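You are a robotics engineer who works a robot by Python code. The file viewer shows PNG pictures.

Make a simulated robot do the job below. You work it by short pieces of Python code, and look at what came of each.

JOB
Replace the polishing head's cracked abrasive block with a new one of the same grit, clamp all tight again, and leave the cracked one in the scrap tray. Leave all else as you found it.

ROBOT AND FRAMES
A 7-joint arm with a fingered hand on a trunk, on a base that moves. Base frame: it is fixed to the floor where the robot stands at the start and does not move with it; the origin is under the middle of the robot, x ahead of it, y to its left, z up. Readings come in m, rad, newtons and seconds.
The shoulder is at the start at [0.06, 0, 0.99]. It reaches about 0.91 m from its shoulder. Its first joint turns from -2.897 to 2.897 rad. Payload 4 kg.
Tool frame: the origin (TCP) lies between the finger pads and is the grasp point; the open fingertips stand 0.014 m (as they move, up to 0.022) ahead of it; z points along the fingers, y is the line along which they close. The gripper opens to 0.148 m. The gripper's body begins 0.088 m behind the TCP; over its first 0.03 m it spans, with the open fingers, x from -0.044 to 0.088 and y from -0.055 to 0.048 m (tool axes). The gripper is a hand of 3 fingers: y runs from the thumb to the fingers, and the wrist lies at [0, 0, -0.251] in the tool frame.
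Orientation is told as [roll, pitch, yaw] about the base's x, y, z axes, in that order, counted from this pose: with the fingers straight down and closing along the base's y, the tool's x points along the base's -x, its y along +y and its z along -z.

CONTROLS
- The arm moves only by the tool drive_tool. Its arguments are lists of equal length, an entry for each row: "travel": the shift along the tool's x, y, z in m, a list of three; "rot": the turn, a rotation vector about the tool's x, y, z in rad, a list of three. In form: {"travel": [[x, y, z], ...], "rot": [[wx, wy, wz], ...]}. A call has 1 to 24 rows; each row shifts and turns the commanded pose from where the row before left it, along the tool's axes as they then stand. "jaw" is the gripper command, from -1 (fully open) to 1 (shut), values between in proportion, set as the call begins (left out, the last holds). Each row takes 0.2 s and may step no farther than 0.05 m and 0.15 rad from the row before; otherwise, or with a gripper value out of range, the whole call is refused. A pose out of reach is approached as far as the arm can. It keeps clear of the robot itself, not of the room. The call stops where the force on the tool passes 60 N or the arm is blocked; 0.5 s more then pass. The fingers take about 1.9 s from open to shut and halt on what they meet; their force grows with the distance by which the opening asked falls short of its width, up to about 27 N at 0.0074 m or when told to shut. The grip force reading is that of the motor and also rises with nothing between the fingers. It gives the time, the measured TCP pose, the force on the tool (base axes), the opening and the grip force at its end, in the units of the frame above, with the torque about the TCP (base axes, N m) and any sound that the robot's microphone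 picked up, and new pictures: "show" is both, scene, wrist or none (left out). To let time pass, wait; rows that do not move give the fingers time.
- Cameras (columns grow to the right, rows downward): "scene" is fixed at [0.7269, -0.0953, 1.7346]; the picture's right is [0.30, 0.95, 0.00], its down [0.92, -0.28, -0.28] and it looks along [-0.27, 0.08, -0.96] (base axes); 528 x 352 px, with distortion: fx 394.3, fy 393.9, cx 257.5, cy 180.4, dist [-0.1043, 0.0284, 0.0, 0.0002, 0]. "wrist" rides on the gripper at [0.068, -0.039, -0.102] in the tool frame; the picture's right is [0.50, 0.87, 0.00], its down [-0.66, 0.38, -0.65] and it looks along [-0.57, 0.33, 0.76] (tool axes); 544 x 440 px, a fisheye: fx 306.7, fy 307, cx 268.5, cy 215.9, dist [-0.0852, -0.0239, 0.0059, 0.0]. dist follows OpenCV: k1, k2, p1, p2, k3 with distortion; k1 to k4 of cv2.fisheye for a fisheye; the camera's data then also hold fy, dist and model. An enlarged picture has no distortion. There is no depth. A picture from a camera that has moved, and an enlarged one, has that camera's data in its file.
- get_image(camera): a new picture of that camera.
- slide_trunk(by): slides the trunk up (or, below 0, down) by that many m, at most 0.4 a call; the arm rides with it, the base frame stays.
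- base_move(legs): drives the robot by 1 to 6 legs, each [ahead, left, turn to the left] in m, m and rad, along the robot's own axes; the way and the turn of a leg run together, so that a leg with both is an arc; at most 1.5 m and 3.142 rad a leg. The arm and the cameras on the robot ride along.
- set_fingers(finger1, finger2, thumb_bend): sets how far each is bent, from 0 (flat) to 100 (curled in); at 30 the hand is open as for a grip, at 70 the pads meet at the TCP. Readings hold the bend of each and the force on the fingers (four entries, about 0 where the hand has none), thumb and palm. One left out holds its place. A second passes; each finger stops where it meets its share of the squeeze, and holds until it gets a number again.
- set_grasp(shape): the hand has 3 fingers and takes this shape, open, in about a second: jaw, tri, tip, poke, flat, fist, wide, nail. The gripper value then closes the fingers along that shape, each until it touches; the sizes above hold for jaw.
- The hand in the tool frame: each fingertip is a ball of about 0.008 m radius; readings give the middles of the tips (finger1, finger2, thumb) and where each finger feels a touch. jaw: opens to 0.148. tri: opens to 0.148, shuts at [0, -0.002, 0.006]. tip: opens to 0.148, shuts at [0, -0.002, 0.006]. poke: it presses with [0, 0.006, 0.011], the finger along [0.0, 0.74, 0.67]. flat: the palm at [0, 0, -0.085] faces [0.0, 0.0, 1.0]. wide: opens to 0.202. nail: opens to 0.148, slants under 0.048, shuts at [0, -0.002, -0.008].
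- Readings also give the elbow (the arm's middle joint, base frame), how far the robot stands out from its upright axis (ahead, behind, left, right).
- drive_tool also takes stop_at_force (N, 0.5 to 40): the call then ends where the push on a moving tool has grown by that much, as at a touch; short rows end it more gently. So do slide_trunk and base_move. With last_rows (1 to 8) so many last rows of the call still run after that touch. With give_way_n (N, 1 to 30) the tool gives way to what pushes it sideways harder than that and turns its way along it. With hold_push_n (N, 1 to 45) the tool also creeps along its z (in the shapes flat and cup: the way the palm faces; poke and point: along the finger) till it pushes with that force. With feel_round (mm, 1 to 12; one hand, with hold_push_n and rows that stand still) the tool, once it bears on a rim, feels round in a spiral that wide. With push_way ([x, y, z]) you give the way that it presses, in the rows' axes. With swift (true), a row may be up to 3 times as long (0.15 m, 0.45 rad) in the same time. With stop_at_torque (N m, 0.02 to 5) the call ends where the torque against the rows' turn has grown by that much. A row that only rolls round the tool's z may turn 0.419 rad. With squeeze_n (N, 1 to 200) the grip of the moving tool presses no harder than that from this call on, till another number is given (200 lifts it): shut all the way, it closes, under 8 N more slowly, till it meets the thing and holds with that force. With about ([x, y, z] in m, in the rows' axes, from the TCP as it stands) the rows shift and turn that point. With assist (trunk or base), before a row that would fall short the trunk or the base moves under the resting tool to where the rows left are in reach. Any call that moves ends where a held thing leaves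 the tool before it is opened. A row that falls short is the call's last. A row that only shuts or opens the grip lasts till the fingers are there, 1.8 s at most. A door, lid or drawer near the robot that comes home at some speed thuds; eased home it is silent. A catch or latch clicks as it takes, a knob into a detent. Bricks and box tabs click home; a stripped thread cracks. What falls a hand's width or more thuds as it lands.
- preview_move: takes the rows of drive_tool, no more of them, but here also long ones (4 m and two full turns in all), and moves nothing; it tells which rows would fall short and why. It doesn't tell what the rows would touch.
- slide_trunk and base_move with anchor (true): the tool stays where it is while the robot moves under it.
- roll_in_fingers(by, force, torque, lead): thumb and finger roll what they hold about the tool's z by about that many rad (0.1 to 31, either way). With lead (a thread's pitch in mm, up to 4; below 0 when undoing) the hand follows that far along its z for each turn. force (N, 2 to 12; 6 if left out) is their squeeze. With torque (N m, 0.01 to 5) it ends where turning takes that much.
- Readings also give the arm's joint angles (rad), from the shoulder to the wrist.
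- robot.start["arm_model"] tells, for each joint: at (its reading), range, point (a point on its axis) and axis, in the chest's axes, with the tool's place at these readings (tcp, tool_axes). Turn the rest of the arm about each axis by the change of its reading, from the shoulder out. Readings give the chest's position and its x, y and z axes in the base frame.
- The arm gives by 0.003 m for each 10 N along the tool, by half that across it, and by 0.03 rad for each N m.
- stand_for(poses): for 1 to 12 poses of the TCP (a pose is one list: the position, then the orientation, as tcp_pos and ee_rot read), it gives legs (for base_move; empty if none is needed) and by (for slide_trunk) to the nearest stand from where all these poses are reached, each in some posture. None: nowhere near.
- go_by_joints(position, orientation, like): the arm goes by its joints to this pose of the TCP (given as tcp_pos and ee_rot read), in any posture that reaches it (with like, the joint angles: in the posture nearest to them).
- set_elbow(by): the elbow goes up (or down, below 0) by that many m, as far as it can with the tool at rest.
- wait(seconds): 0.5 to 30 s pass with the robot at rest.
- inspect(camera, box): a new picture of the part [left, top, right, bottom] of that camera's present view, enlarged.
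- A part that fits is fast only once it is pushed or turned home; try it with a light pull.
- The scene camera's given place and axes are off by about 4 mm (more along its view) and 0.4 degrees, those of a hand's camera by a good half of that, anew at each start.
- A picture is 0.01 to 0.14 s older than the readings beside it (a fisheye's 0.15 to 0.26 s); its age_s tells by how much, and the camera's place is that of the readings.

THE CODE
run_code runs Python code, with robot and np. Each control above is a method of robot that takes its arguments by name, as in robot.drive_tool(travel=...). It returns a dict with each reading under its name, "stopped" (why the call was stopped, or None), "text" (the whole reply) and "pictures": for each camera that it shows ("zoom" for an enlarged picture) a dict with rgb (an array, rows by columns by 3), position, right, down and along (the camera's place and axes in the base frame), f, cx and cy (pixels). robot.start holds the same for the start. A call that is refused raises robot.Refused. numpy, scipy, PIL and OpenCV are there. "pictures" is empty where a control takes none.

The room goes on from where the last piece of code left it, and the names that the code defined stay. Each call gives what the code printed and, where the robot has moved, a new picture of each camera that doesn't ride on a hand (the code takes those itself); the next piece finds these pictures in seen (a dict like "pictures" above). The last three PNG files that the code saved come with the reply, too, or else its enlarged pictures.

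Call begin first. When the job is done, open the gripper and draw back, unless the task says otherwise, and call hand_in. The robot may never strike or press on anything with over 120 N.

Request:
begin()

```text
The code runs in /workdir/runs/start0.
t: 0.0
tcp_pos: [0.2431, -0.2145, 1.0091]
ee_rot: [0.001, 0.001, -0.001]
contact_force: [-0.3, -0.4, -0.8]
moment: [0.04, -0.01, -0.01]
width: 0.1479
finger_force: 0.0
shape: jaw
bend: [30.0, 30.0, 30.0]
finger forces: [0.0, 0.0, 0.1, 0.0, 0.1, 0.0]
fingertips: [[0.0716, 0.0412, 0.0058], [-0.0707, 0.0403, 0.0064], [0.0002, -0.0827, 0.0066]]
joint angles: [0.339, -0.244, -0.44, 2.105, -0.108, 1.26, -2.306]
elbow: [0.0076, -0.0001, 1.3223]
trunk travel left (down, up): [-0.425, 0.165]
robot x, y, heading: [-0.0021, -0.0007, 0.003]
stands out: [0.325, 0.285, 0.32, 0.306]
chest position: [0.0013, 0.0009, 0.9909]
chest axes: [[1.0, 0.0, 0.0], [0.0, 1.0, 0.0], [0.0, 0.0, 1.0]]
at 0 s; pictures: scene
```

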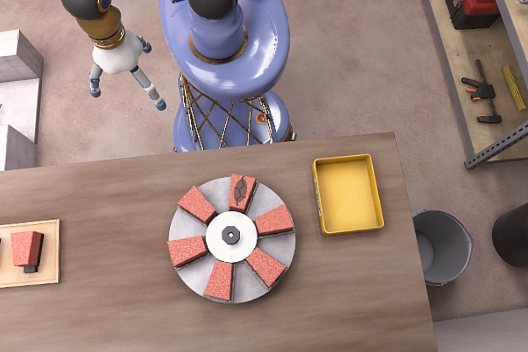

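```python
print(robot.start.keys())
print(robot.start['text'])
print(robot.start['arm_model'])
from PIL import Image
def save(p,name,scale=1):
    im=Image.fromarray(p['rgb'])
    if scale!=1: im=im.resize((int(im.width*scale),int(im.height*scale)),Image.LANCZOS)
    im.save(name)
r=robot.inspect(camera='scene',box=[155,160,315,315]); z1=r['pictures']['zoom']; print(r['text']); save(z1,'a.png')
r=robot.inspect(camera='scene',box=[0,190,130,310]); z2=r['pictures']['zoom']; save(z2,'b.png')
r=robot.get_image(camera='wrist'); print(r['text']); save(r['pictures']['wrist'],'c.png')
print({k:v for k,v in z1.items() if k!='rgb'}, z1['rgb'].shape)
print({k:v for k,v in r['pictures']['wrist'].items() if k!='rgb'})
```

```text
dict_keys(['stopped', 'text', 't', 'tcp_pos', 'ee_rot', 'contact_force', 'moment', 'width', 'finger_force', 'shape', 'bend', 'finger forces', 'fingertips', 'joint angles', 'elbow', 'trunk travel left (down, up)', 'robot x, y, heading', 'stands out', 'chest position', 'chest axes', 'pictures', 'arm_model'])
t: 0.0
tcp_pos: [0.2431, -0.2145, 1.0091]
ee_rot: [0.001, 0.001, -0.001]
contact_force: [-0.3, -0.4, -0.8]
moment: [0.04, -0.01, -0.01]
width: 0.1479
finger_force: 0.0
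shape: jaw
bend: [30.0, 30.0, 30.0]
finger forces: [0.0, 0.0, 0.1, 0.0, 0.1, 0.0]
fingertips: [[0.0716, 0.0412, 0.0058], [-0.0707, 0.0403, 0.0064], [0.0002, -0.0827, 0.0066]]
joint angles: [0.339, -0.244, -0.44, 2.105, -0.108, 1.26, -2.306]
elbow: [0.0076, -0.0001, 1.3223]
trunk travel left (down, up): [-0.425, 0.165]
robot x, y, heading: [-0.0021, -0.0007, 0.003]
stands out: [0.325, 0.285, 0.32, 0.306]
chest position: [0.0013, 0.0009, 0.9909]
chest axes: [[1.0, 0.0, 0.0], [0.0, 1.0, 0.0], [0.0, 0.0, 1.0]]
{'at': [0.33894, -0.24435, -0.44035, 2.10504, -0.10856, 1.26013, -2.30541], 'range': [[-2.86234, 2.86234], [-1.46608, 2.05949], [-2.56563, 2.56563], [0.03491, 2.56563], [-2.86234, 2.86234], [-2.00713, 2.00713], [-3.00197, 3.00197]], 'point': [[0.06, 0.0, -0.1617], [0.06, 0.0, 0.0002], [0.037, 0.0081, 0.0982], [0.0083, 0.0017, 0.3348], [0.087, -0.0747, 0.3377], [0.2424, -0.2151, 0.2705], [0.2424, -0.215, 0.2005]], 'axis': [[0.0, 0.0, -1.0], [0.3326, 0.9431, 0.0], [-0.2281, 0.0804, 0.9703], [0.6909, 0.7155, 0.1031], [0.7066, -0.6382, -0.3058], [0.6703, 0.7421, 0.0], [0.0, 0.0, -1.0]], 'slides': [False, False, False, False, False, False, False], 'tcp': [0.2424, -0.215, 0.0198], 'tool_axes': [[-1.0, 0.0, 0.0], [0.0, 1.0, 0.0], [0.0, 0.0, -1.0]]}
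2.24 times; it has an f, cx and cy of its own
taken
{'position': array([ 0.7269, -0.0953,  1.7346]), 'right': array([0.2965, 0.955 , 0.    ]), 'down': array([ 0.9165, -0.2845, -0.2812]), 'along': array([-0.2686,  0.0834, -0.9596]), 'f': 884.2, 'cx': 315.7, 'cy': 45.9, 'age_s': 0.017} (354, 528, 3)
{'position': array([ 0.1733, -0.2547,  1.1104]), 'right': array([-0.5013,  0.8653, -0.0014]), 'down': array([0.6545, 0.3803, 0.6535]), 'along': array([ 0.566 ,  0.3266, -0.7569]), 'f': 306.7, 'cx': 268.5, 'cy': 215.9, 'fy': 307.0, 'dist': array([-0.0852, -0.0239,  0.0059,  0.    ]), 'model': 'fisheye', 'age_s': 0.2}
at 0 s; pictures: a.png, b.png, c.png
```

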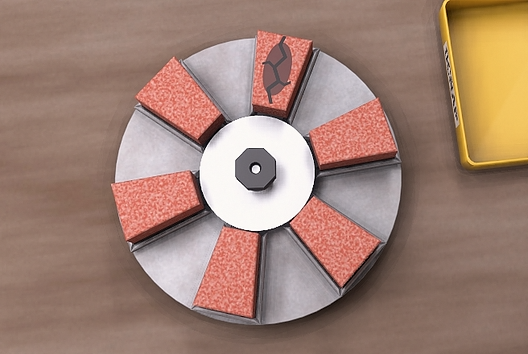

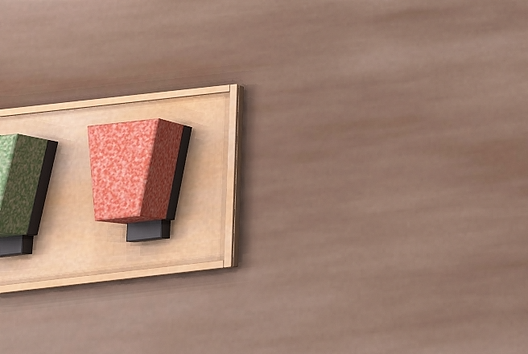

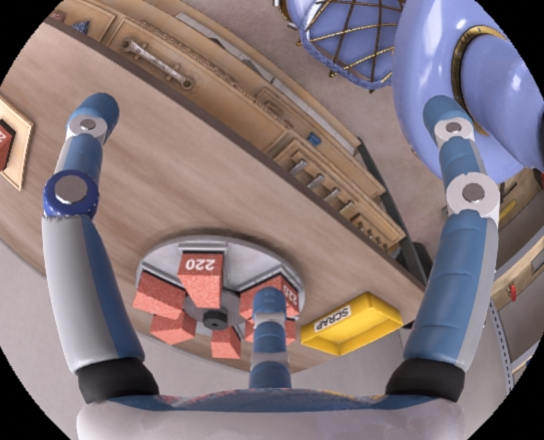

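```python
r=robot.inspect(camera='scene',box=[200,165,270,265]); save(r['pictures']['zoom'],'a.png',2); print(r['text'])
r=robot.inspect(camera='wrist',box=[125,220,325,380]); save(r['pictures']['zoom'],'b.png',2); print(r['text'])
r=robot.inspect(camera='wrist',box=[40,0,420,270]); save(r['pictures']['zoom'],'c.png',2); print(r['text'])
```

```text
3.52 times; it has an f, cx and cy of its own
2.14 times; it has an f, cx and cy of its own
0.60 times; it has an f, cx and cy of its own
at 0 s; pictures: a.png, b.png, c.png
```

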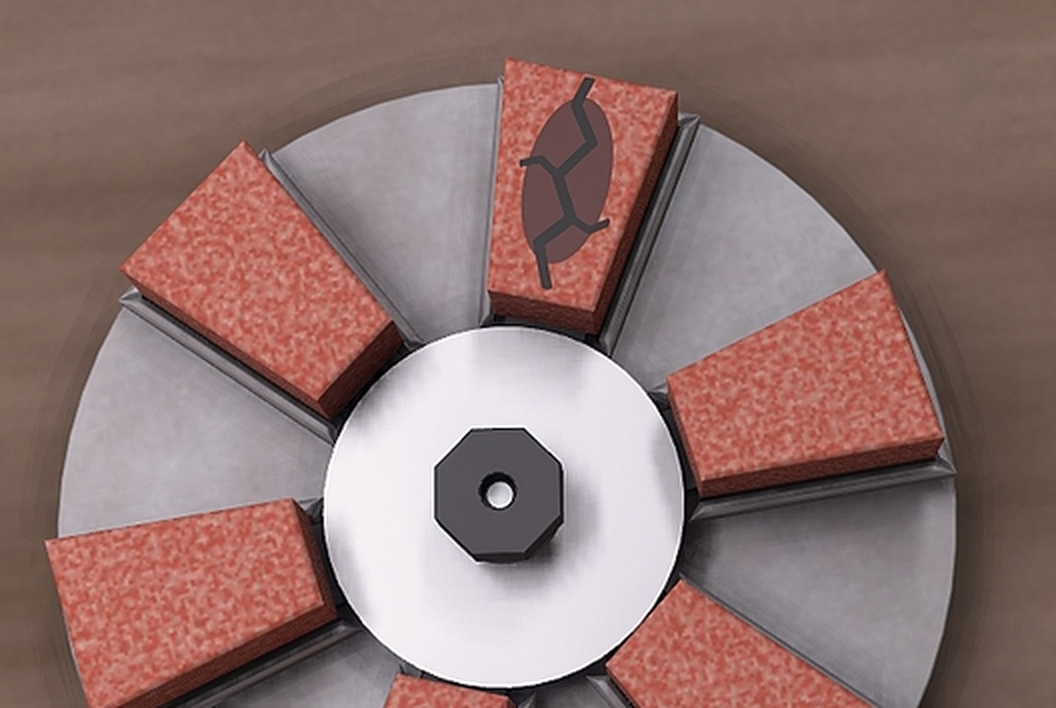

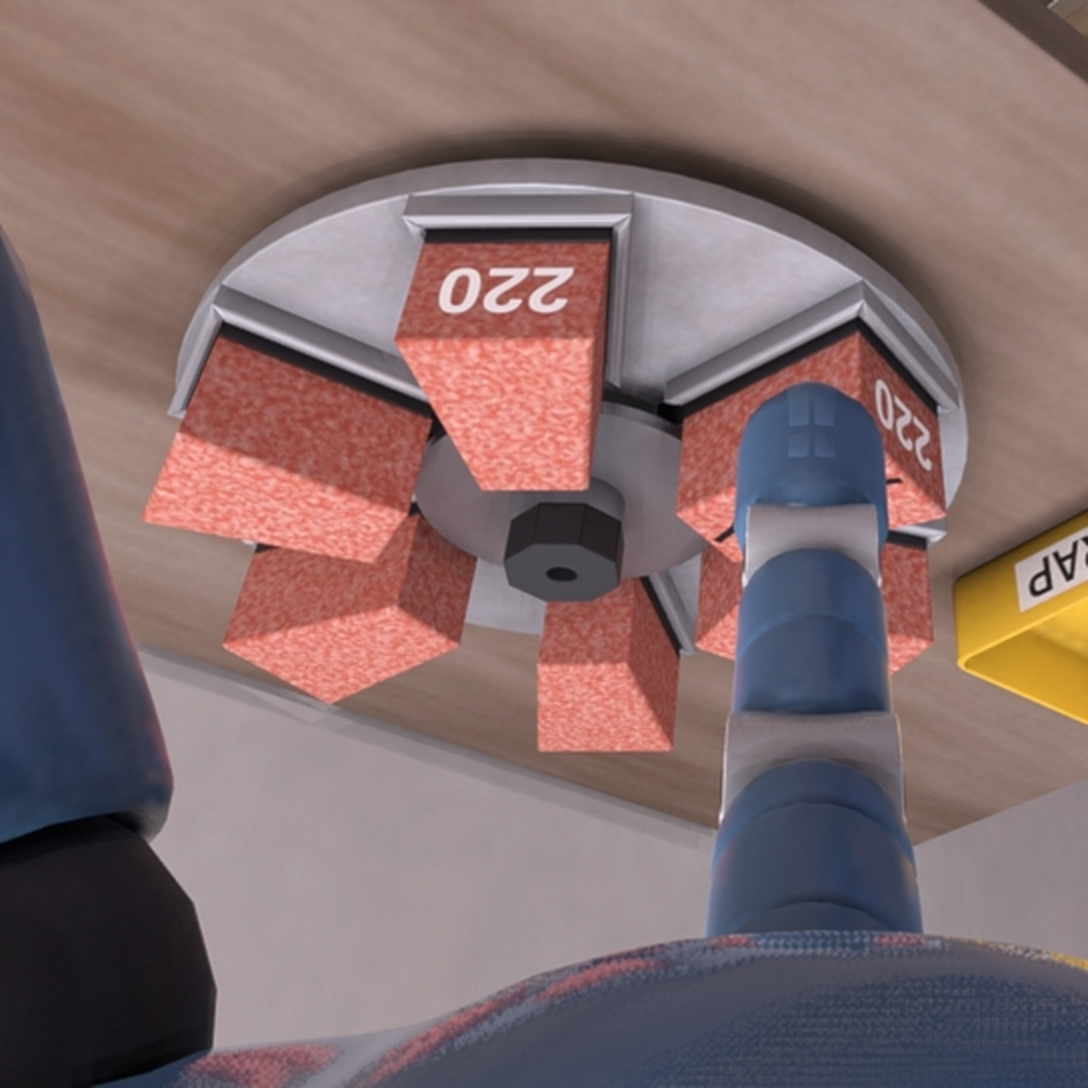

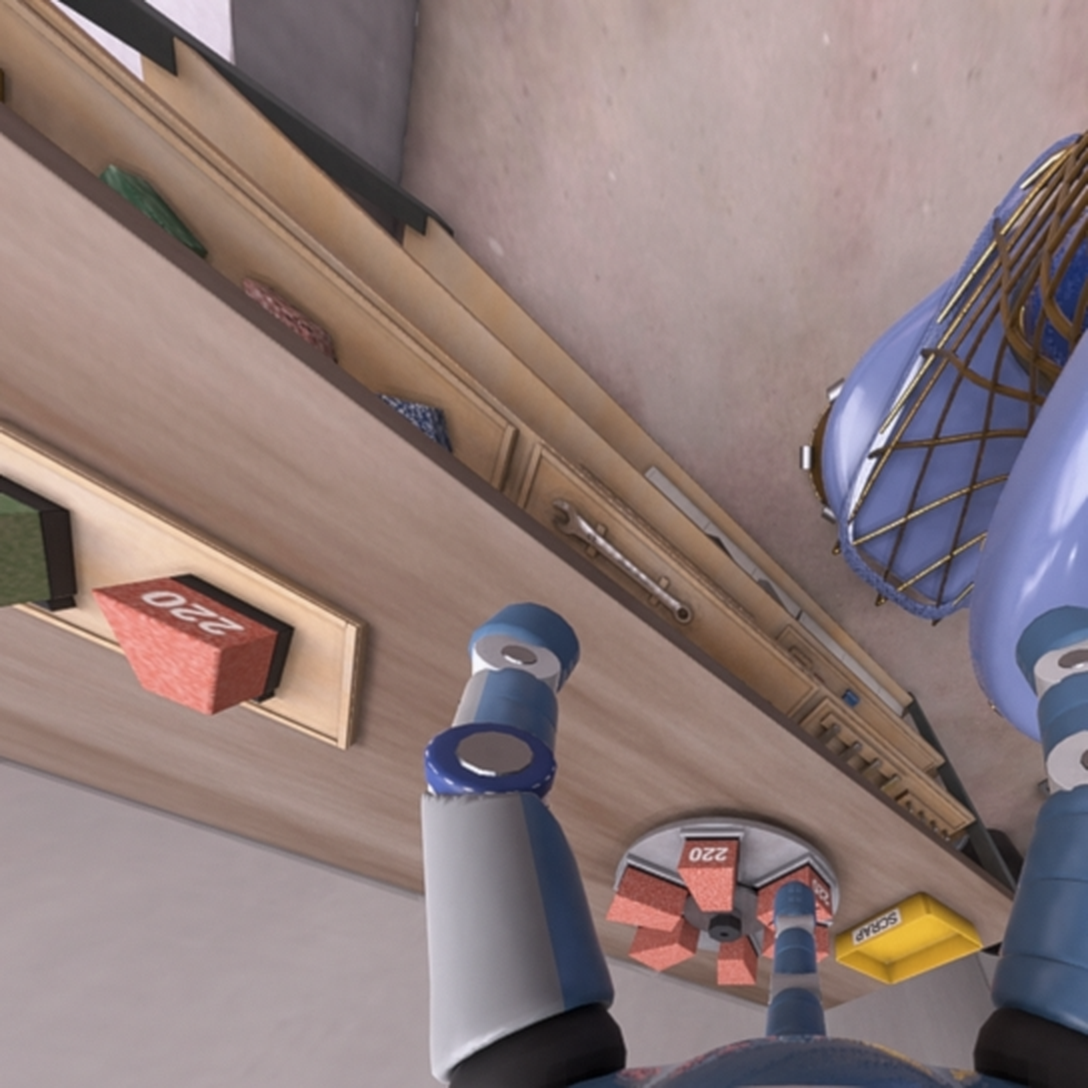

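```python
import cv2
from scipy.spatial.transform import Rotation as Rot
R0=np.diag([-1.,1,-1])
def rpy2R(rpy): return Rot.from_euler('xyz',rpy).as_matrix()@R0
def R2rpy(R): return Rot.from_matrix(R@R0.T).as_euler('xyz')
def camR(p): return np.stack([p['right'],p['down'],p['along']],1)
def Kof(p): return np.array([[p['f'],0,p['cx']],[0,p.get('fy',p['f']),p['cy']],[0,0,1.]])
def ray(p,uv):
    uv=np.array(uv,float).reshape(1,1,2)
    if 'dist' in p:
        if p.get('model')=='fisheye': n=cv2.fisheye.undistortPoints(uv,Kof(p),np.array(p['dist'],float))
        else: n=cv2.undistortPoints(uv,Kof(p),np.array(p['dist'],float))
        n=n.ravel()
    else: n=np.array([(uv[0,0,0]-p['cx'])/p['f'],(uv[0,0,1]-p['cy'])/p['f']])
    d=camR(p)@np.array([n[0],n[1],1]); return np.array(p['position'],float),d/np.linalg.norm(d)
def proj(p,X):
    X=np.atleast_2d(X); c=(X-p['position'])@np.linalg.inv(camR(p)).T
    if 'dist' in p:
        if p.get('model')=='fisheye': uv=cv2.fisheye.projectPoints(c.reshape(-1,1,3),np.zeros(3),np.zeros(3),Kof(p),np.array(p['dist'],float))[0]
        else: uv=cv2.projectPoints(c.reshape(-1,1,3),np.zeros(3),np.zeros(3),Kof(p),np.array(p['dist'],float))[0]
        return uv.reshape(-1,2)
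    return np.stack([p['cx']+p['f']*c[:,0]/c[:,2],p['cy']+p['f']*c[:,1]/c[:,2]],1)
def onz(p,uv,z):
    o,d=ray(p,uv); return o+d*(z-o[2])/d[2]
def tri(*obs):
    A=np.zeros((3,3));b=np.zeros(3);rs=[]
    for p,uv in obs:
        o,d=ray(p,uv);M=np.eye(3)-np.outer(d,d);A+=M;b+=M@o;rs.append((o,M))
    X=np.linalg.solve(A,b); return X,[round(float(np.linalg.norm(M@(X-o))),4) for o,M in rs]
def zoom(cam,box,name=None,s=2):
    p=robot.inspect(camera=cam,box=[int(x) for x in box])['pictures']['zoom']
    if name: save(p,name,s)
    return p
def h(u,v,s=2): return ((u+.5)/s-.5,(v+.5)/s-.5)
np.set_printoptions(precision=4,suppress=True)
S1=zoom('scene',[200,165,270,265]); W1=zoom('wrist',[125,220,325,380]); W2=zoom('wrist',[40,0,420,270]); S2=z2
print({k:v for k,v in W1.items() if k!='rgb'})
print('nut',tri((S1,h(498,491)),(W1,h(562,573))))
for a,b in [((246,142),(591,337)),((121,268),(396,337)),((397,322),(588,490)),((319,400),(483,490))]:
    print(tri((S1,h(*a)),(W1,h(*b))))
print('spare',tri((S2,(88,126)),(W2,h(93,589))),tri((S2,(159,119)),(W2,h(248,649))), tri((S2,(139,216)),(W2,h(211,714))))
print('board',tri((S2,(238,84)),(W2,h(362,624))),tri((S2,(232,267)),(W2,h(346,748))))
```

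```text
{'position': array([ 0.1733, -0.2547,  1.1104]), 'right': array([-0.5013,  0.8653, -0.0014]), 'down': array([0.6545, 0.3803, 0.6535]), 'along': array([ 0.566 ,  0.3266, -0.7569]), 'f': 655.0, 'cx': 402.7, 'cy': 37.1, 'age_s': 0.2}
nut (array([ 0.5874, -0.1134,  0.8788]), [0.0001, 0.0001])
(array([ 0.4571, -0.1594,  0.8824]), [0.0003, 0.0003])
(array([ 0.4851, -0.2069,  0.882 ]), [0.0004, 0.0004])
(array([ 0.528 , -0.129 ,  0.8829]), [0.0002, 0.0002])
(array([ 0.5445, -0.1583,  0.8831]), [0.0003, 0.0003])
spare (array([ 0.4347, -0.6022,  0.858 ]), [0.0021, 0.0021]) (array([ 0.4453, -0.5466,  0.8499]), [0.0066, 0.0066]) (array([ 0.5171, -0.5731,  0.8575]), [0.0019, 0.0019])
board (array([ 0.4189, -0.5048,  0.8063]), [0.0025, 0.0025]) (array([ 0.5683, -0.5335,  0.8085]), [0.0014, 0.0014])
at 0 s; pictures: 008_zoom.png, 009_zoom.png, 010_zoom.png
```

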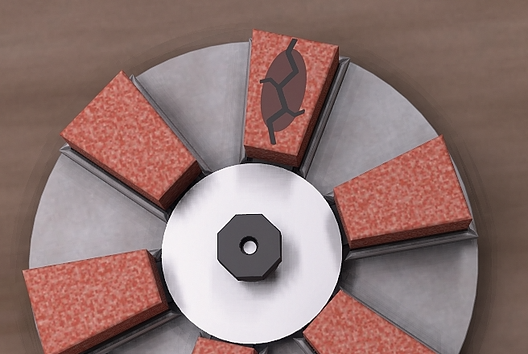

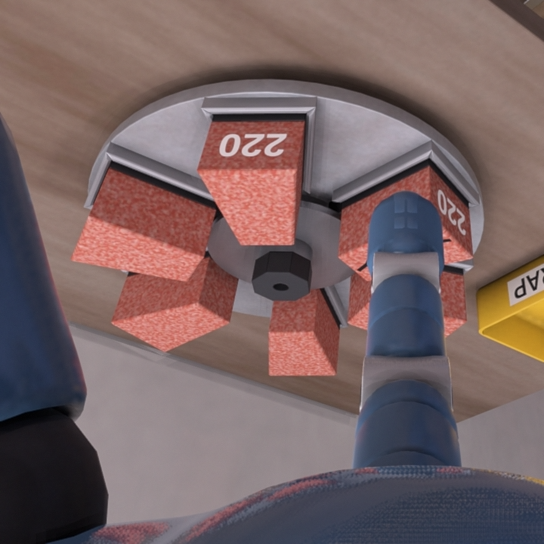

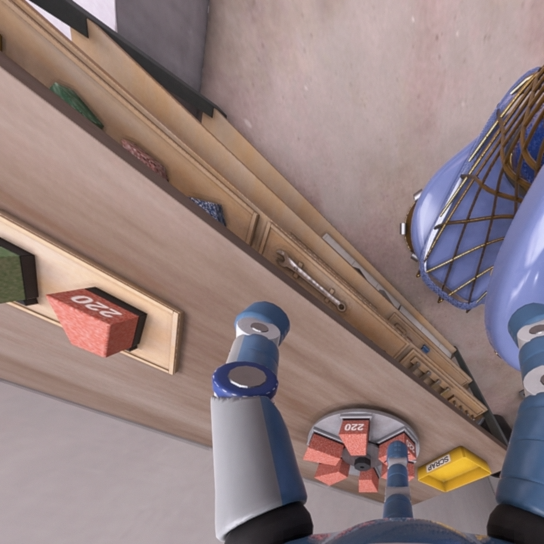

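```python
last=robot.start
def upd(r):
    global last
    last=r; return r
def pose(): return np.array(last['tcp_pos'],float),rpy2R(last['ee_rot'])
def brief(r=None,extra=()):
    r=r or last
    print({k:(r.get(k)) for k in ('stopped','t','tcp_pos','ee_rot','contact_force','moment','width','finger_force')+tuple(extra)})
    known=('t:','tcp_pos','ee_rot','contact_force','moment','width','finger_force','shape','bend','finger forces','fingertips','joint angles','elbow','trunk travel','robot x','stands out','chest ')
    for l in r['text'].split('\n'):
        if not l.startswith(known): print('   >',l)
def rows_to(p0,Ra,p1,Rb,step=0.03,rstep=0.12):
    rv=Rot.from_matrix(Ra.T@Rb).as_rotvec()
    n=max(1,int(np.ceil(np.linalg.norm(p1-p0)/step-1e-6)),int(np.ceil(np.linalg.norm(rv)/rstep-1e-6)))
    T=[];W=[];R=Ra.copy()
    for i in range(n):
        T.append((R.T@(p1-p0)/n).tolist());W.append((rv/n).tolist());R=R@Rot.from_rotvec(rv/n).as_matrix()
    return T,W
def goto(p=None,R=None,step=0.03,rstep=0.12,quiet=False,**kw):
    p0,Ra=pose()
    p1=p0 if p is None else np.array(p,float); Rb=Ra if R is None else R
    T,W=rows_to(p0,Ra,p1,Rb,step,rstep)
    for i in range(0,len(T),24):
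        r=upd(robot.drive_tool(travel=T[i:i+24],rot=W[i:i+24],**kw))
        if r['stopped']: break
    if not quiet: brief(r)
    return r
def prev(p,R):
    p0,Ra=pose();T,W=rows_to(p0,Ra,np.array(p,float),R,0.1,0.3)
    r=robot.preview_move(travel=T,rot=W);print(r['text']);return r
def Y(yaw): return rpy2R([0,0,yaw])
def wimg(name=None,s=2):
    p=robot.get_image(camera='wrist')['pictures']['wrist']
    if name: save(p,name,s)
    return p
def zat(cam,X,half,name=None,s=2):
    p=robot.get_image(camera=cam)['pictures'][cam]
    u,v=proj(p,np.array(X,float))[0]
    H,Wd=p['rgb'].shape[:2]
    return zoom(cam,[max(0,u-half),max(0,v-half),min(Wd,u+half),min(H,v+half)],name,s)
prev([0.55,-0.13,0.99],Y(0))
goto([0.55,-0.13,0.99],Y(0))
print(last['joint angles'])
A0=wimg('a.png')
A1=zat('wrist',[0.587,-0.113,0.87],70,'b.png')
A2=zat('wrist',[0.49,-0.07,0.86],80,'c.png')
```

```text
every row is in reach
fingertips at the last pose, as now bent (base frame): [[0.478, -0.089, 0.985], [0.62, -0.089, 0.985], [0.549, -0.212, 0.985]]
{'stopped': None, 't': 2.7, 'tcp_pos': [0.5497, -0.1295, 0.9906], 'ee_rot': [-0.001, 0.002, 0.001], 'contact_force': [-0.6, -0.8, 0.3], 'moment': [-0.03, -0.02, 0.02], 'width': 0.1479, 'finger_force': 0.0}
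   > joints allow a turn about the tool's z of: [5.411, -1.222]
[0.12, 0.471, -0.204, 1.319, 0.093, 1.363, -1.894]
at 3 s; pictures: scene, a.png, b.png, c.png
```

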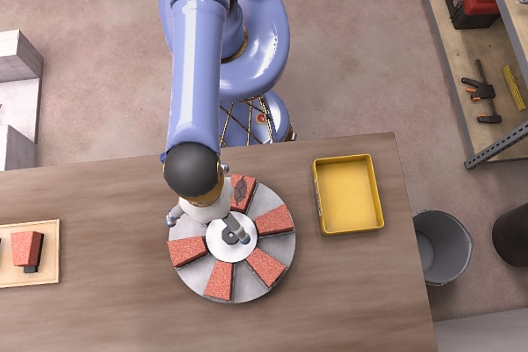

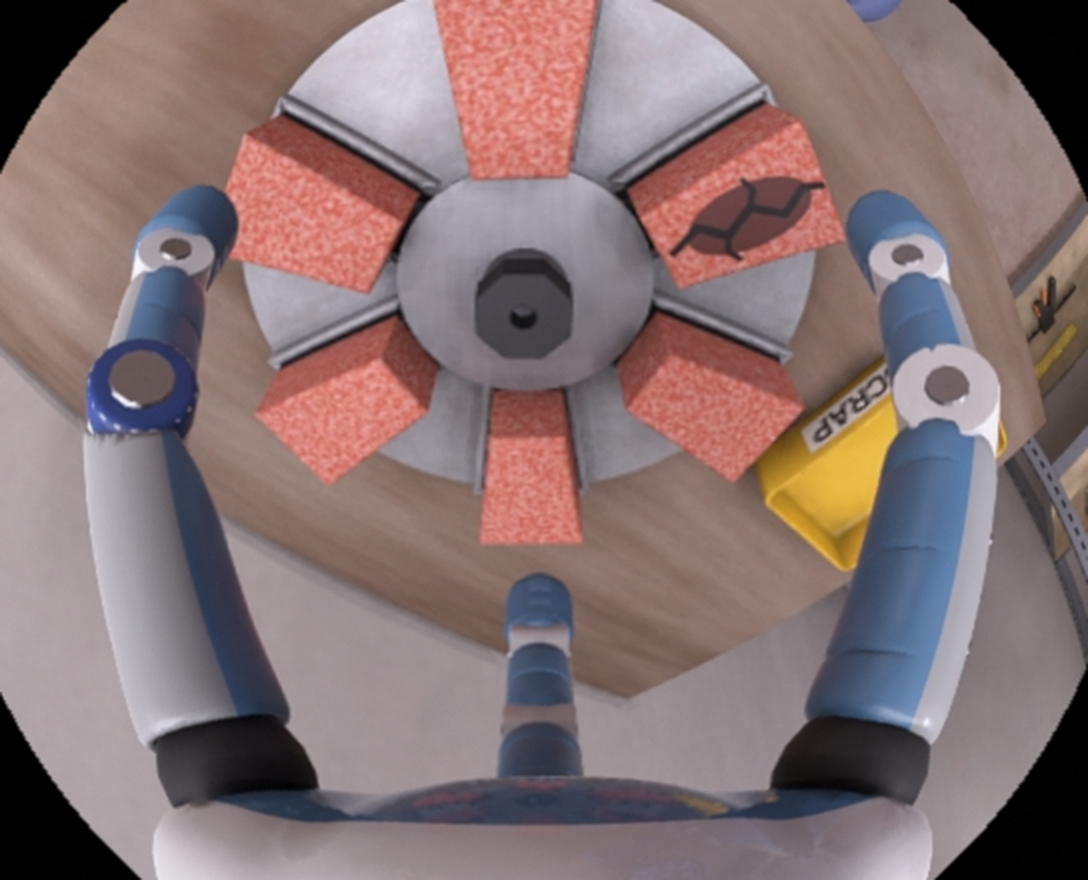

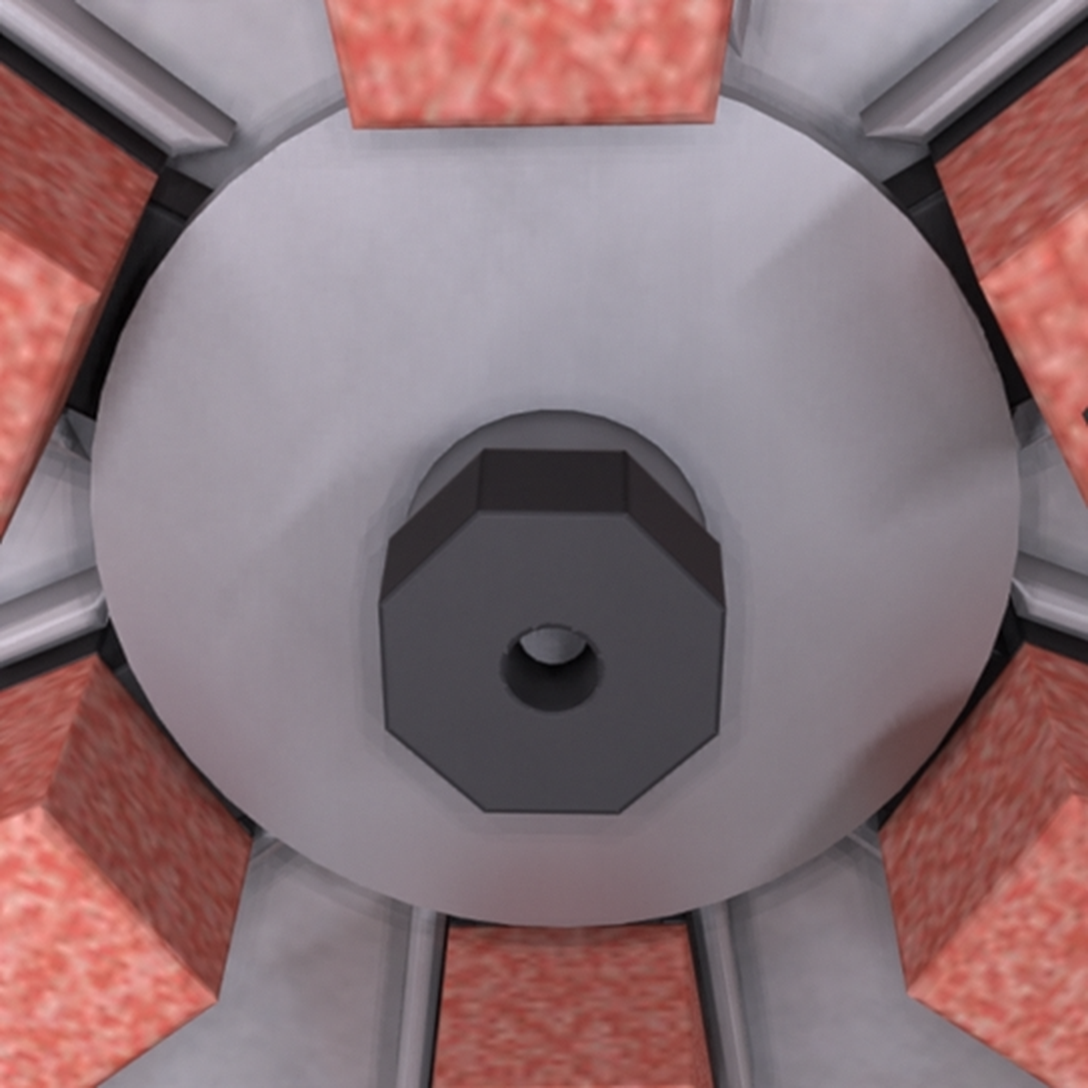

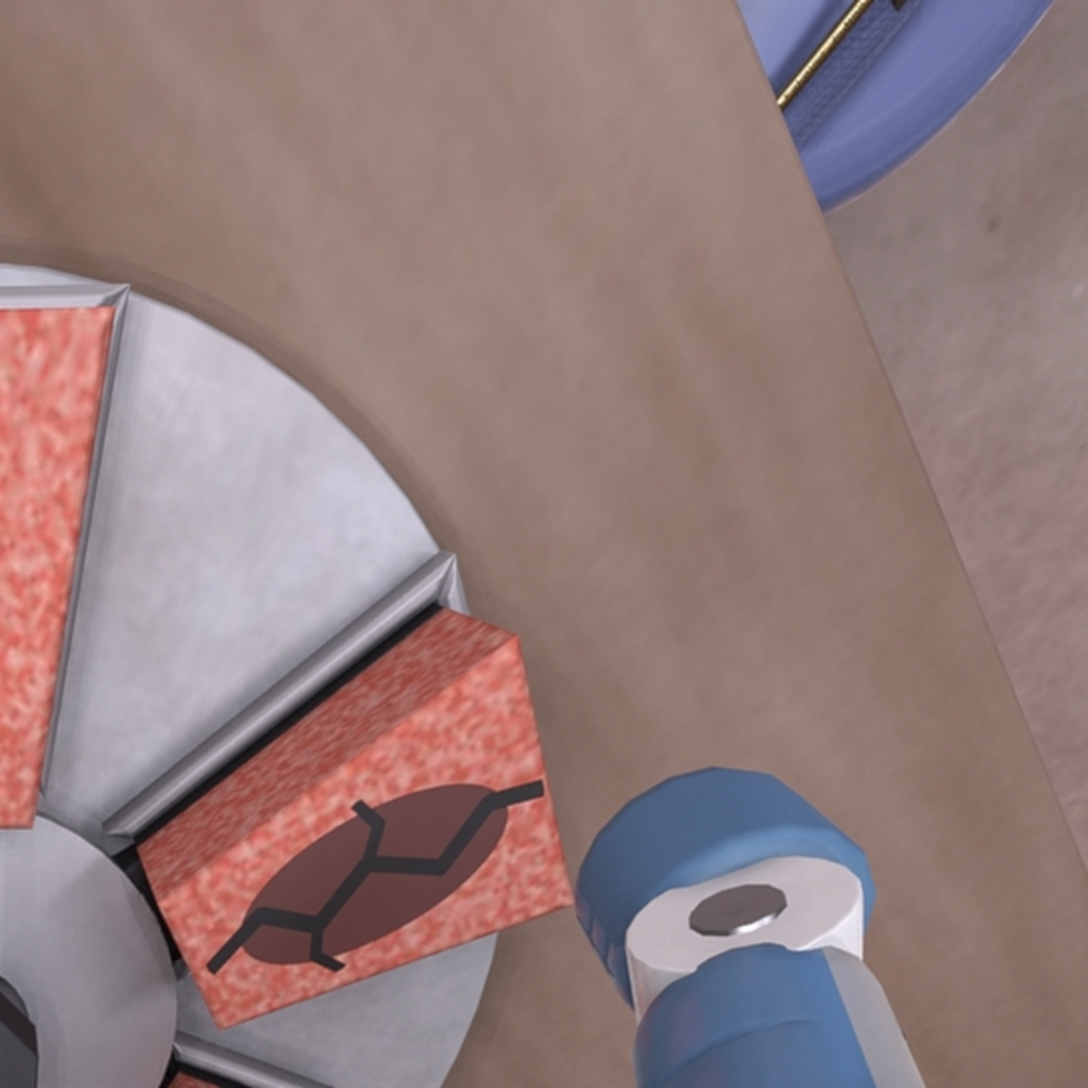

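```python
CAM=np.array([0.068,-0.039,-0.102])
Rv=Rot.from_euler('y',-np.radians(22)).as_matrix()@Y(np.radians(-29))
pv=np.array([0.30,-0.119,0.985])-Rv@CAM
print(pv); r=prev(pv,Rv)
goto([0.44,-0.125,1.0],Y(np.radians(-15)),quiet=True)
goto(pv,Rv)
B0=wimg('a.png')
B1=zat('wrist',[0.587,-0.113,0.86],45,'b.png')
B2=zat('wrist',[0.50,-0.113,0.84],125,'c.png')
```

```text
[ 0.4109 -0.1179  0.9198]
every row is in reach
fingertips at the last pose, as now bent (base frame): [[0.374, -0.048, 0.898], [0.489, -0.117, 0.945], [0.376, -0.19, 0.899]]
{'stopped': None, 't': 5.3, 'tcp_pos': [0.4134, -0.1184, 0.919], 'ee_rot': [0.192, -0.332, -0.539], 'contact_force': [0.2, 0.1, 0.7], 'moment': [-0.01, -0.03, -0.04], 'width': 0.1479, 'finger_force': 0.0}
   > joints allow a turn about the tool's z of: [4.712, -1.396]
at 5 s; pictures: scene, a.png, b.png, c.png
```

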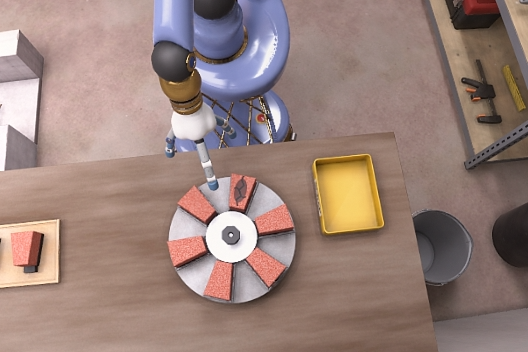

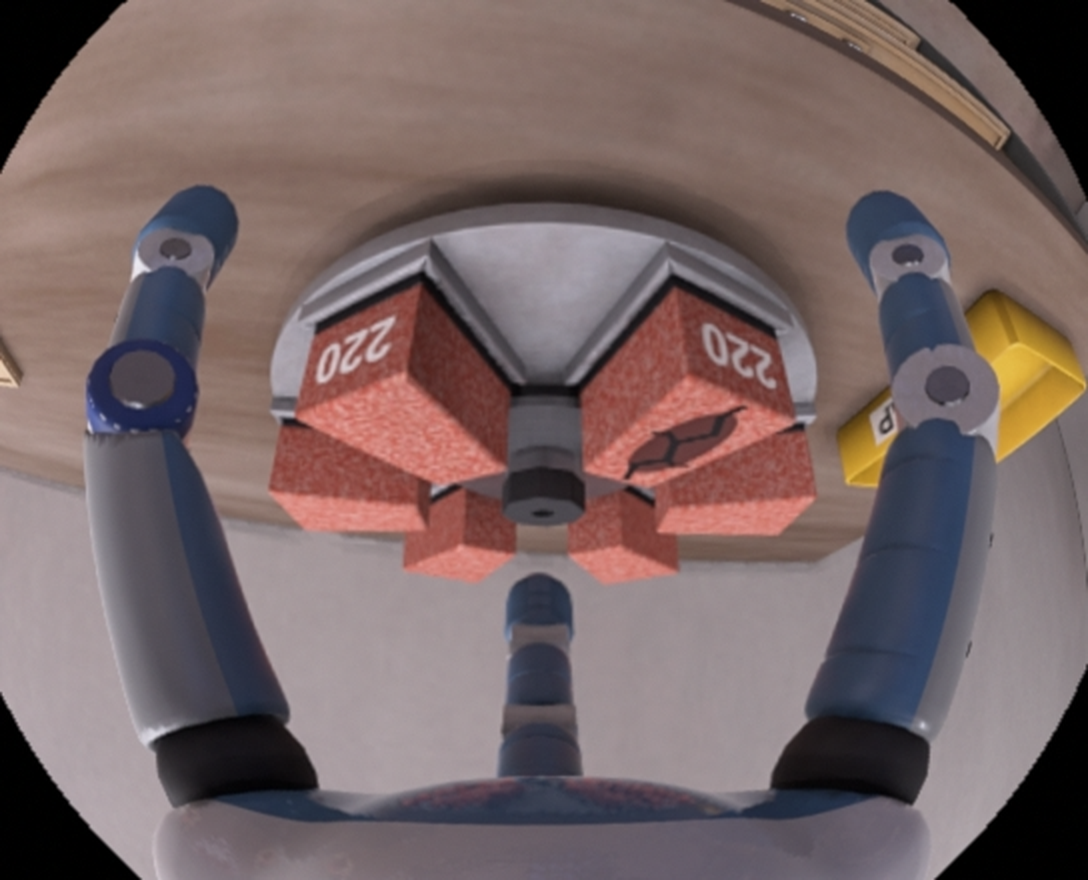

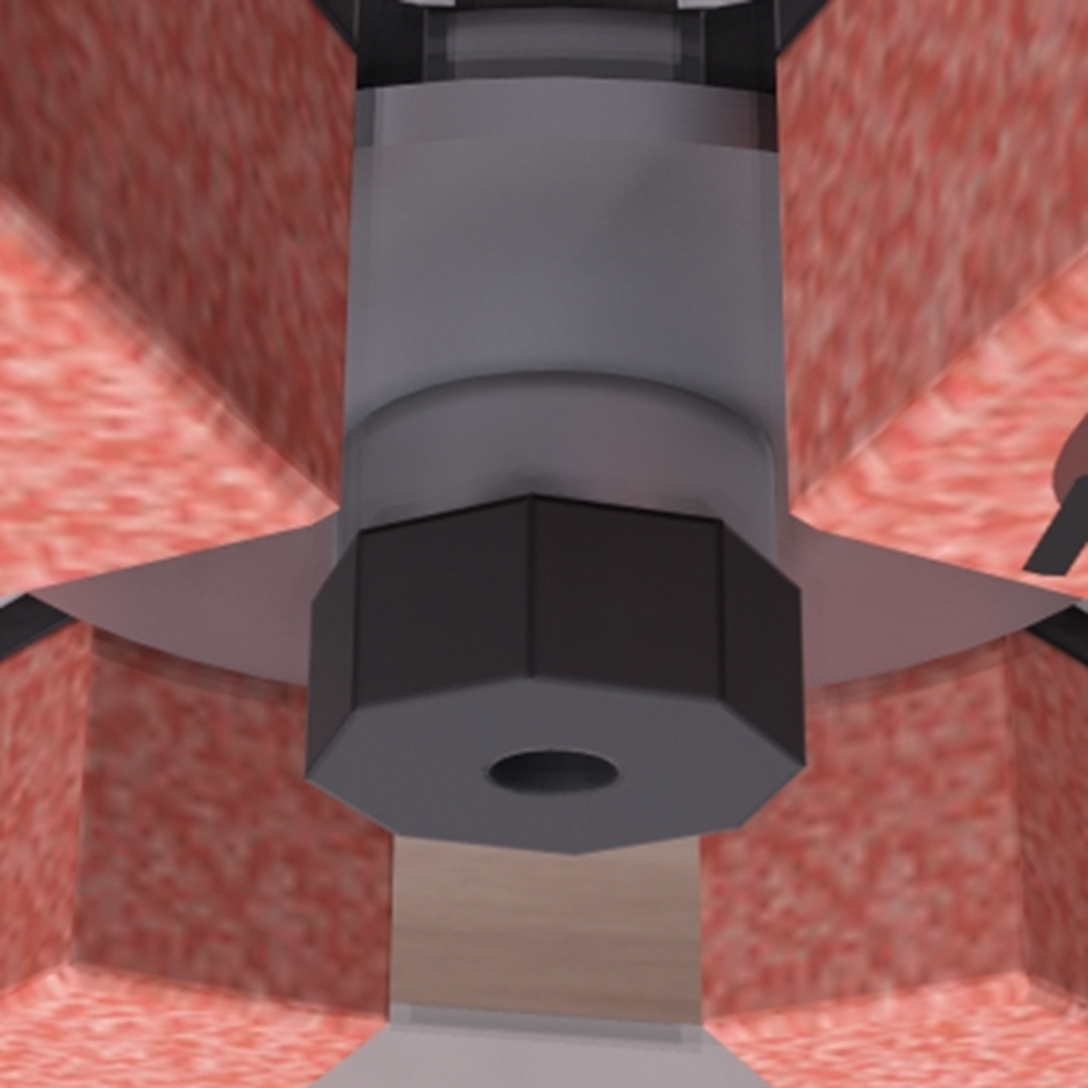

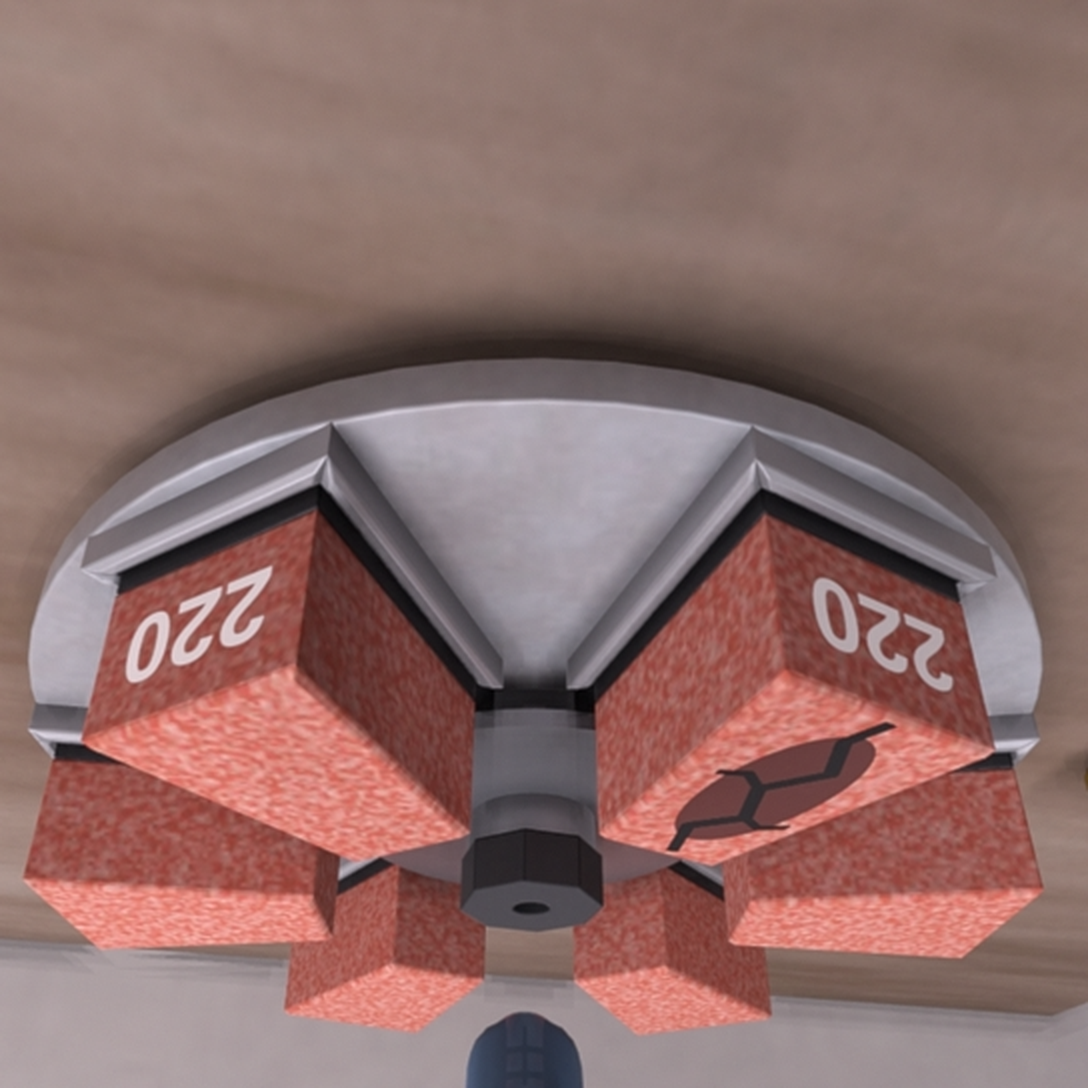

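```python
X,e=tri((A1,h(552,667)),(B1,h(553,771)),(W1,h(562,573)));print('nut wrist',X,e)
print(tri((A1,h(552,667)),(B1,h(553,771))))
print(tri((A1,h(552,667)),(B1,h(553,771)),(S1,h(498,491))))
NC=X
vs=[(479,511),(629,511),(725,608),(718,733),(621,812),(486,811),(386,729),(380,605)]
P=np.array([onz(A1,h(*v),NC[2]) for v in vs]);c=P.mean(0);print(c)
print([(round(np.linalg.norm(p-c),4),round(np.degrees(np.arctan2(*(p-c)[[1,0]])),1)) for p in P])
def onr(p,uv,c,rad):
    o,d=ray(p,uv); a=d[:2]@d[:2]; b=2*d[:2]@(o-c)[:2]; cc=((o-c)[:2]**2).sum()-rad**2
    t=(-b-np.sqrt(b*b-4*a*cc))/(2*a); return o+t*d
Rn=np.mean([np.linalg.norm(p-c) for p in P])
print('nut edge top/bot',onr(B1,h(531,676),c,Rn),onr(B1,h(531,494),c,Rn))
# hub, disc
for z in (0.84,0.845,0.85):
    a=onz(A1,h(91,490),z);b=onz(A1,h(1019,480),z);e1=onz(A1,h(565,926),z);print(z,np.linalg.norm(a-b)/2,(a+b)/2,np.linalg.norm((e1-c)[:2]),'hub',np.linalg.norm((onz(A1,h(555,409),z)-c)[:2]),np.linalg.norm((onz(B1,h(555,371),z)-c)[:2]),'disc',np.linalg.norm((onz(B1,h(560,137),z)-c)[:2]))
print('disc bottom',onr(B1,h(560,77),c,0.053))
print('cracked top corners')
for a,b,s in [((517,635),(787,667),(505,58)),((574,904),(995,750),(679,91)),((220,1029),(713,866),(597,309)),((163,897),(601,833),(489,291))]:
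    print(tri((A2,h(*a)),(B2,h(*b))),tri((A2,h(*a)),(B2,h(*b)),(S1,h(*s))))
print('corner red bottom',tri((A2,h(441,605)),(B2,h(765,513))))
print('wall',tri((A2,h(452,551)),(B2,h(753,426))))
```

```text
nut wrist [ 0.5899 -0.1121  0.8788] [0.0007, 0.001, 0.0014]
(array([ 0.5895, -0.112 ,  0.8801]), [0.0003, 0.0003])
(array([ 0.5883, -0.1126,  0.881 ]), [0.0009, 0.0006, 0.0009])
[ 0.5904 -0.1111  0.8788]
[(np.float64(0.021), np.float64(-128.3)), (np.float64(0.0213), np.float64(-173.6)), (np.float64(0.0209), np.float64(141.9)), (np.float64(0.0209), np.float64(96.2)), (np.float64(0.021), np.float64(52.1)), (np.float64(0.021), np.float64(6.6)), (np.float64(0.0211), np.float64(-38.2)), (np.float64(0.0209), np.float64(-83.2))]
nut edge top/bot [ 0.5697 -0.1145  0.8792] [ 0.5697 -0.1145  0.8634]
0.84 0.05893625387367184 [ 0.587  -0.1135  0.84  ] 0.06561576832016984 hub 0.014238454447953974 0.00462252269542546 disc 0.03829272039140653
0.845 0.05776641953715591 [ 0.5849 -0.1146  0.845 ] 0.061872363504906075 hub 0.016396867102754124 0.0058625064349606265 disc 0.0470903671548667
0.85 0.05659658520063999 [ 0.5828 -0.1157  0.85  ] 0.05812916484855726 hub 0.01855591324186941 0.016112299380838923 disc 0.05588821157209369
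disc bottom [ 0.5375 -0.113   0.8431]
cracked top corners
(array([ 0.4583, -0.0692,  0.8806]), [0.0003, 0.0003]) (array([ 0.4564, -0.0709,  0.8828]), [0.0023, 0.0011, 0.0022])
(array([ 0.4858, -0.0204,  0.8821]), [0.0001, 0.0001]) (array([ 0.4838, -0.0219,  0.8839]), [0.0019, 0.0008, 0.0016])
(array([ 0.5452, -0.0675,  0.884 ]), [0.0002, 0.0002]) (array([ 0.5438, -0.068 ,  0.8851]), [0.0011, 0.0005, 0.0009])
(array([ 0.5277, -0.097 ,  0.8831]), [0.0002, 0.0002]) (array([ 0.5272, -0.0976,  0.8836]), [0.0007, 0.0005, 0.001])
corner red bottom (array([ 0.4586, -0.0698,  0.8445]), [0.0001, 0.0001])
wall (array([ 0.4493, -0.0715,  0.8314]), [0.0013, 0.0013])
at 5 s; pictures: none, as the robot has not moved
```

```python
SC=seen['scene']
for uv in [(0,171),(170,153),(393,132),(437,350)]: print('edge',onz(SC,uv,0.80))
for uv in [(314,160),(371,154),(384,229),(323,236)]: print('tray',onz(SC,uv,0.83))
for z in (0,0.2,0.4,0.6): print(z,[onz(SC,uv,z) for uv in [(43,57),(35,168),(20,30),(174,130),(296,135)]])
print(robot.stand_for(poses=[[0.59,-0.112,0.87,0,0,0],[0.59,-0.112,0.98,0,0,0],[0.52,0.14,0.84,0,0,0],[0.48,-0.57,0.84,0,0,0],[0.48,-0.57,0.98,0,0,0]])['text'])
goto([0.42,-0.2,1.02],Y(0))
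goto([0.38,-0.42,1.0],Y(np.radians(-60)))
C0=wimg('a.png')
C1=zoom('scene',[0,0,330,220],'b.png')
```

```text
edge [ 0.2425 -0.6458  0.8   ]
edge [ 0.3303 -0.2045  0.8   ]
edge [0.4444 0.3611 0.8   ]
edge [0.9701 0.2562 0.8   ]
tray [0.465 0.13  0.83 ]
tray [0.4918 0.2702 0.83  ]
tray [0.6743 0.2302 0.83  ]
tray [0.6463 0.0879 0.83  ]
0 [array([-0.7432, -0.8245,  0.    ]), array([-0.1334, -0.9429,  0.    ]), array([-0.9635, -0.931 ,  0.    ]), array([-0.1181, -0.2522,  0.    ]), array([0.0805, 0.2971, 0.    ])]
0.2 [array([-0.5737, -0.7404,  0.2   ]), array([-0.0342, -0.8452,  0.2   ]), array([-0.7686, -0.8347,  0.2   ]), array([-0.0207, -0.2341,  0.2   ]), array([0.1551, 0.2519, 0.2   ])]
0.4 [array([-0.4042, -0.6563,  0.4   ]), array([ 0.065 , -0.7474,  0.4   ]), array([-0.5737, -0.7383,  0.4   ]), array([ 0.0767, -0.216 ,  0.4   ]), array([0.2296, 0.2066, 0.4   ])]
0.6 [array([-0.2347, -0.5723,  0.6   ]), array([ 0.1642, -0.6497,  0.6   ]), array([-0.3788, -0.642 ,  0.6   ]), array([ 0.1742, -0.1979,  0.6   ]), array([0.3041, 0.1614, 0.6   ])]
legs: [[0.075, -0.225, 0.0]]
by: 0.1
{'stopped': None, 't': 6.9, 'tcp_pos': [0.4191, -0.2016, 1.0195], 'ee_rot': [-0.001, -0.001, -0.002], 'contact_force': [-0.7, 0.0, 0.5], 'moment': [0.02, 0.02, 0.02], 'width': 0.1479, 'finger_force': 0.1}
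   > joints allow a turn about the tool's z of: [5.934, -0.873]
{'stopped': None, 't': 9.1, 'tcp_pos': [0.3786, -0.4181, 0.9992], 'ee_rot': [0.0, 0.007, -1.044], 'contact_force': [-0.1, 0.2, 0.5], 'moment': [0.02, 0.0, 0.0], 'width': 0.1479, 'finger_force': 0.2}
   > joints allow a turn about the tool's z of: [5.061, -1.571]
at 9 s; pictures: scene, a.png, b.png
```

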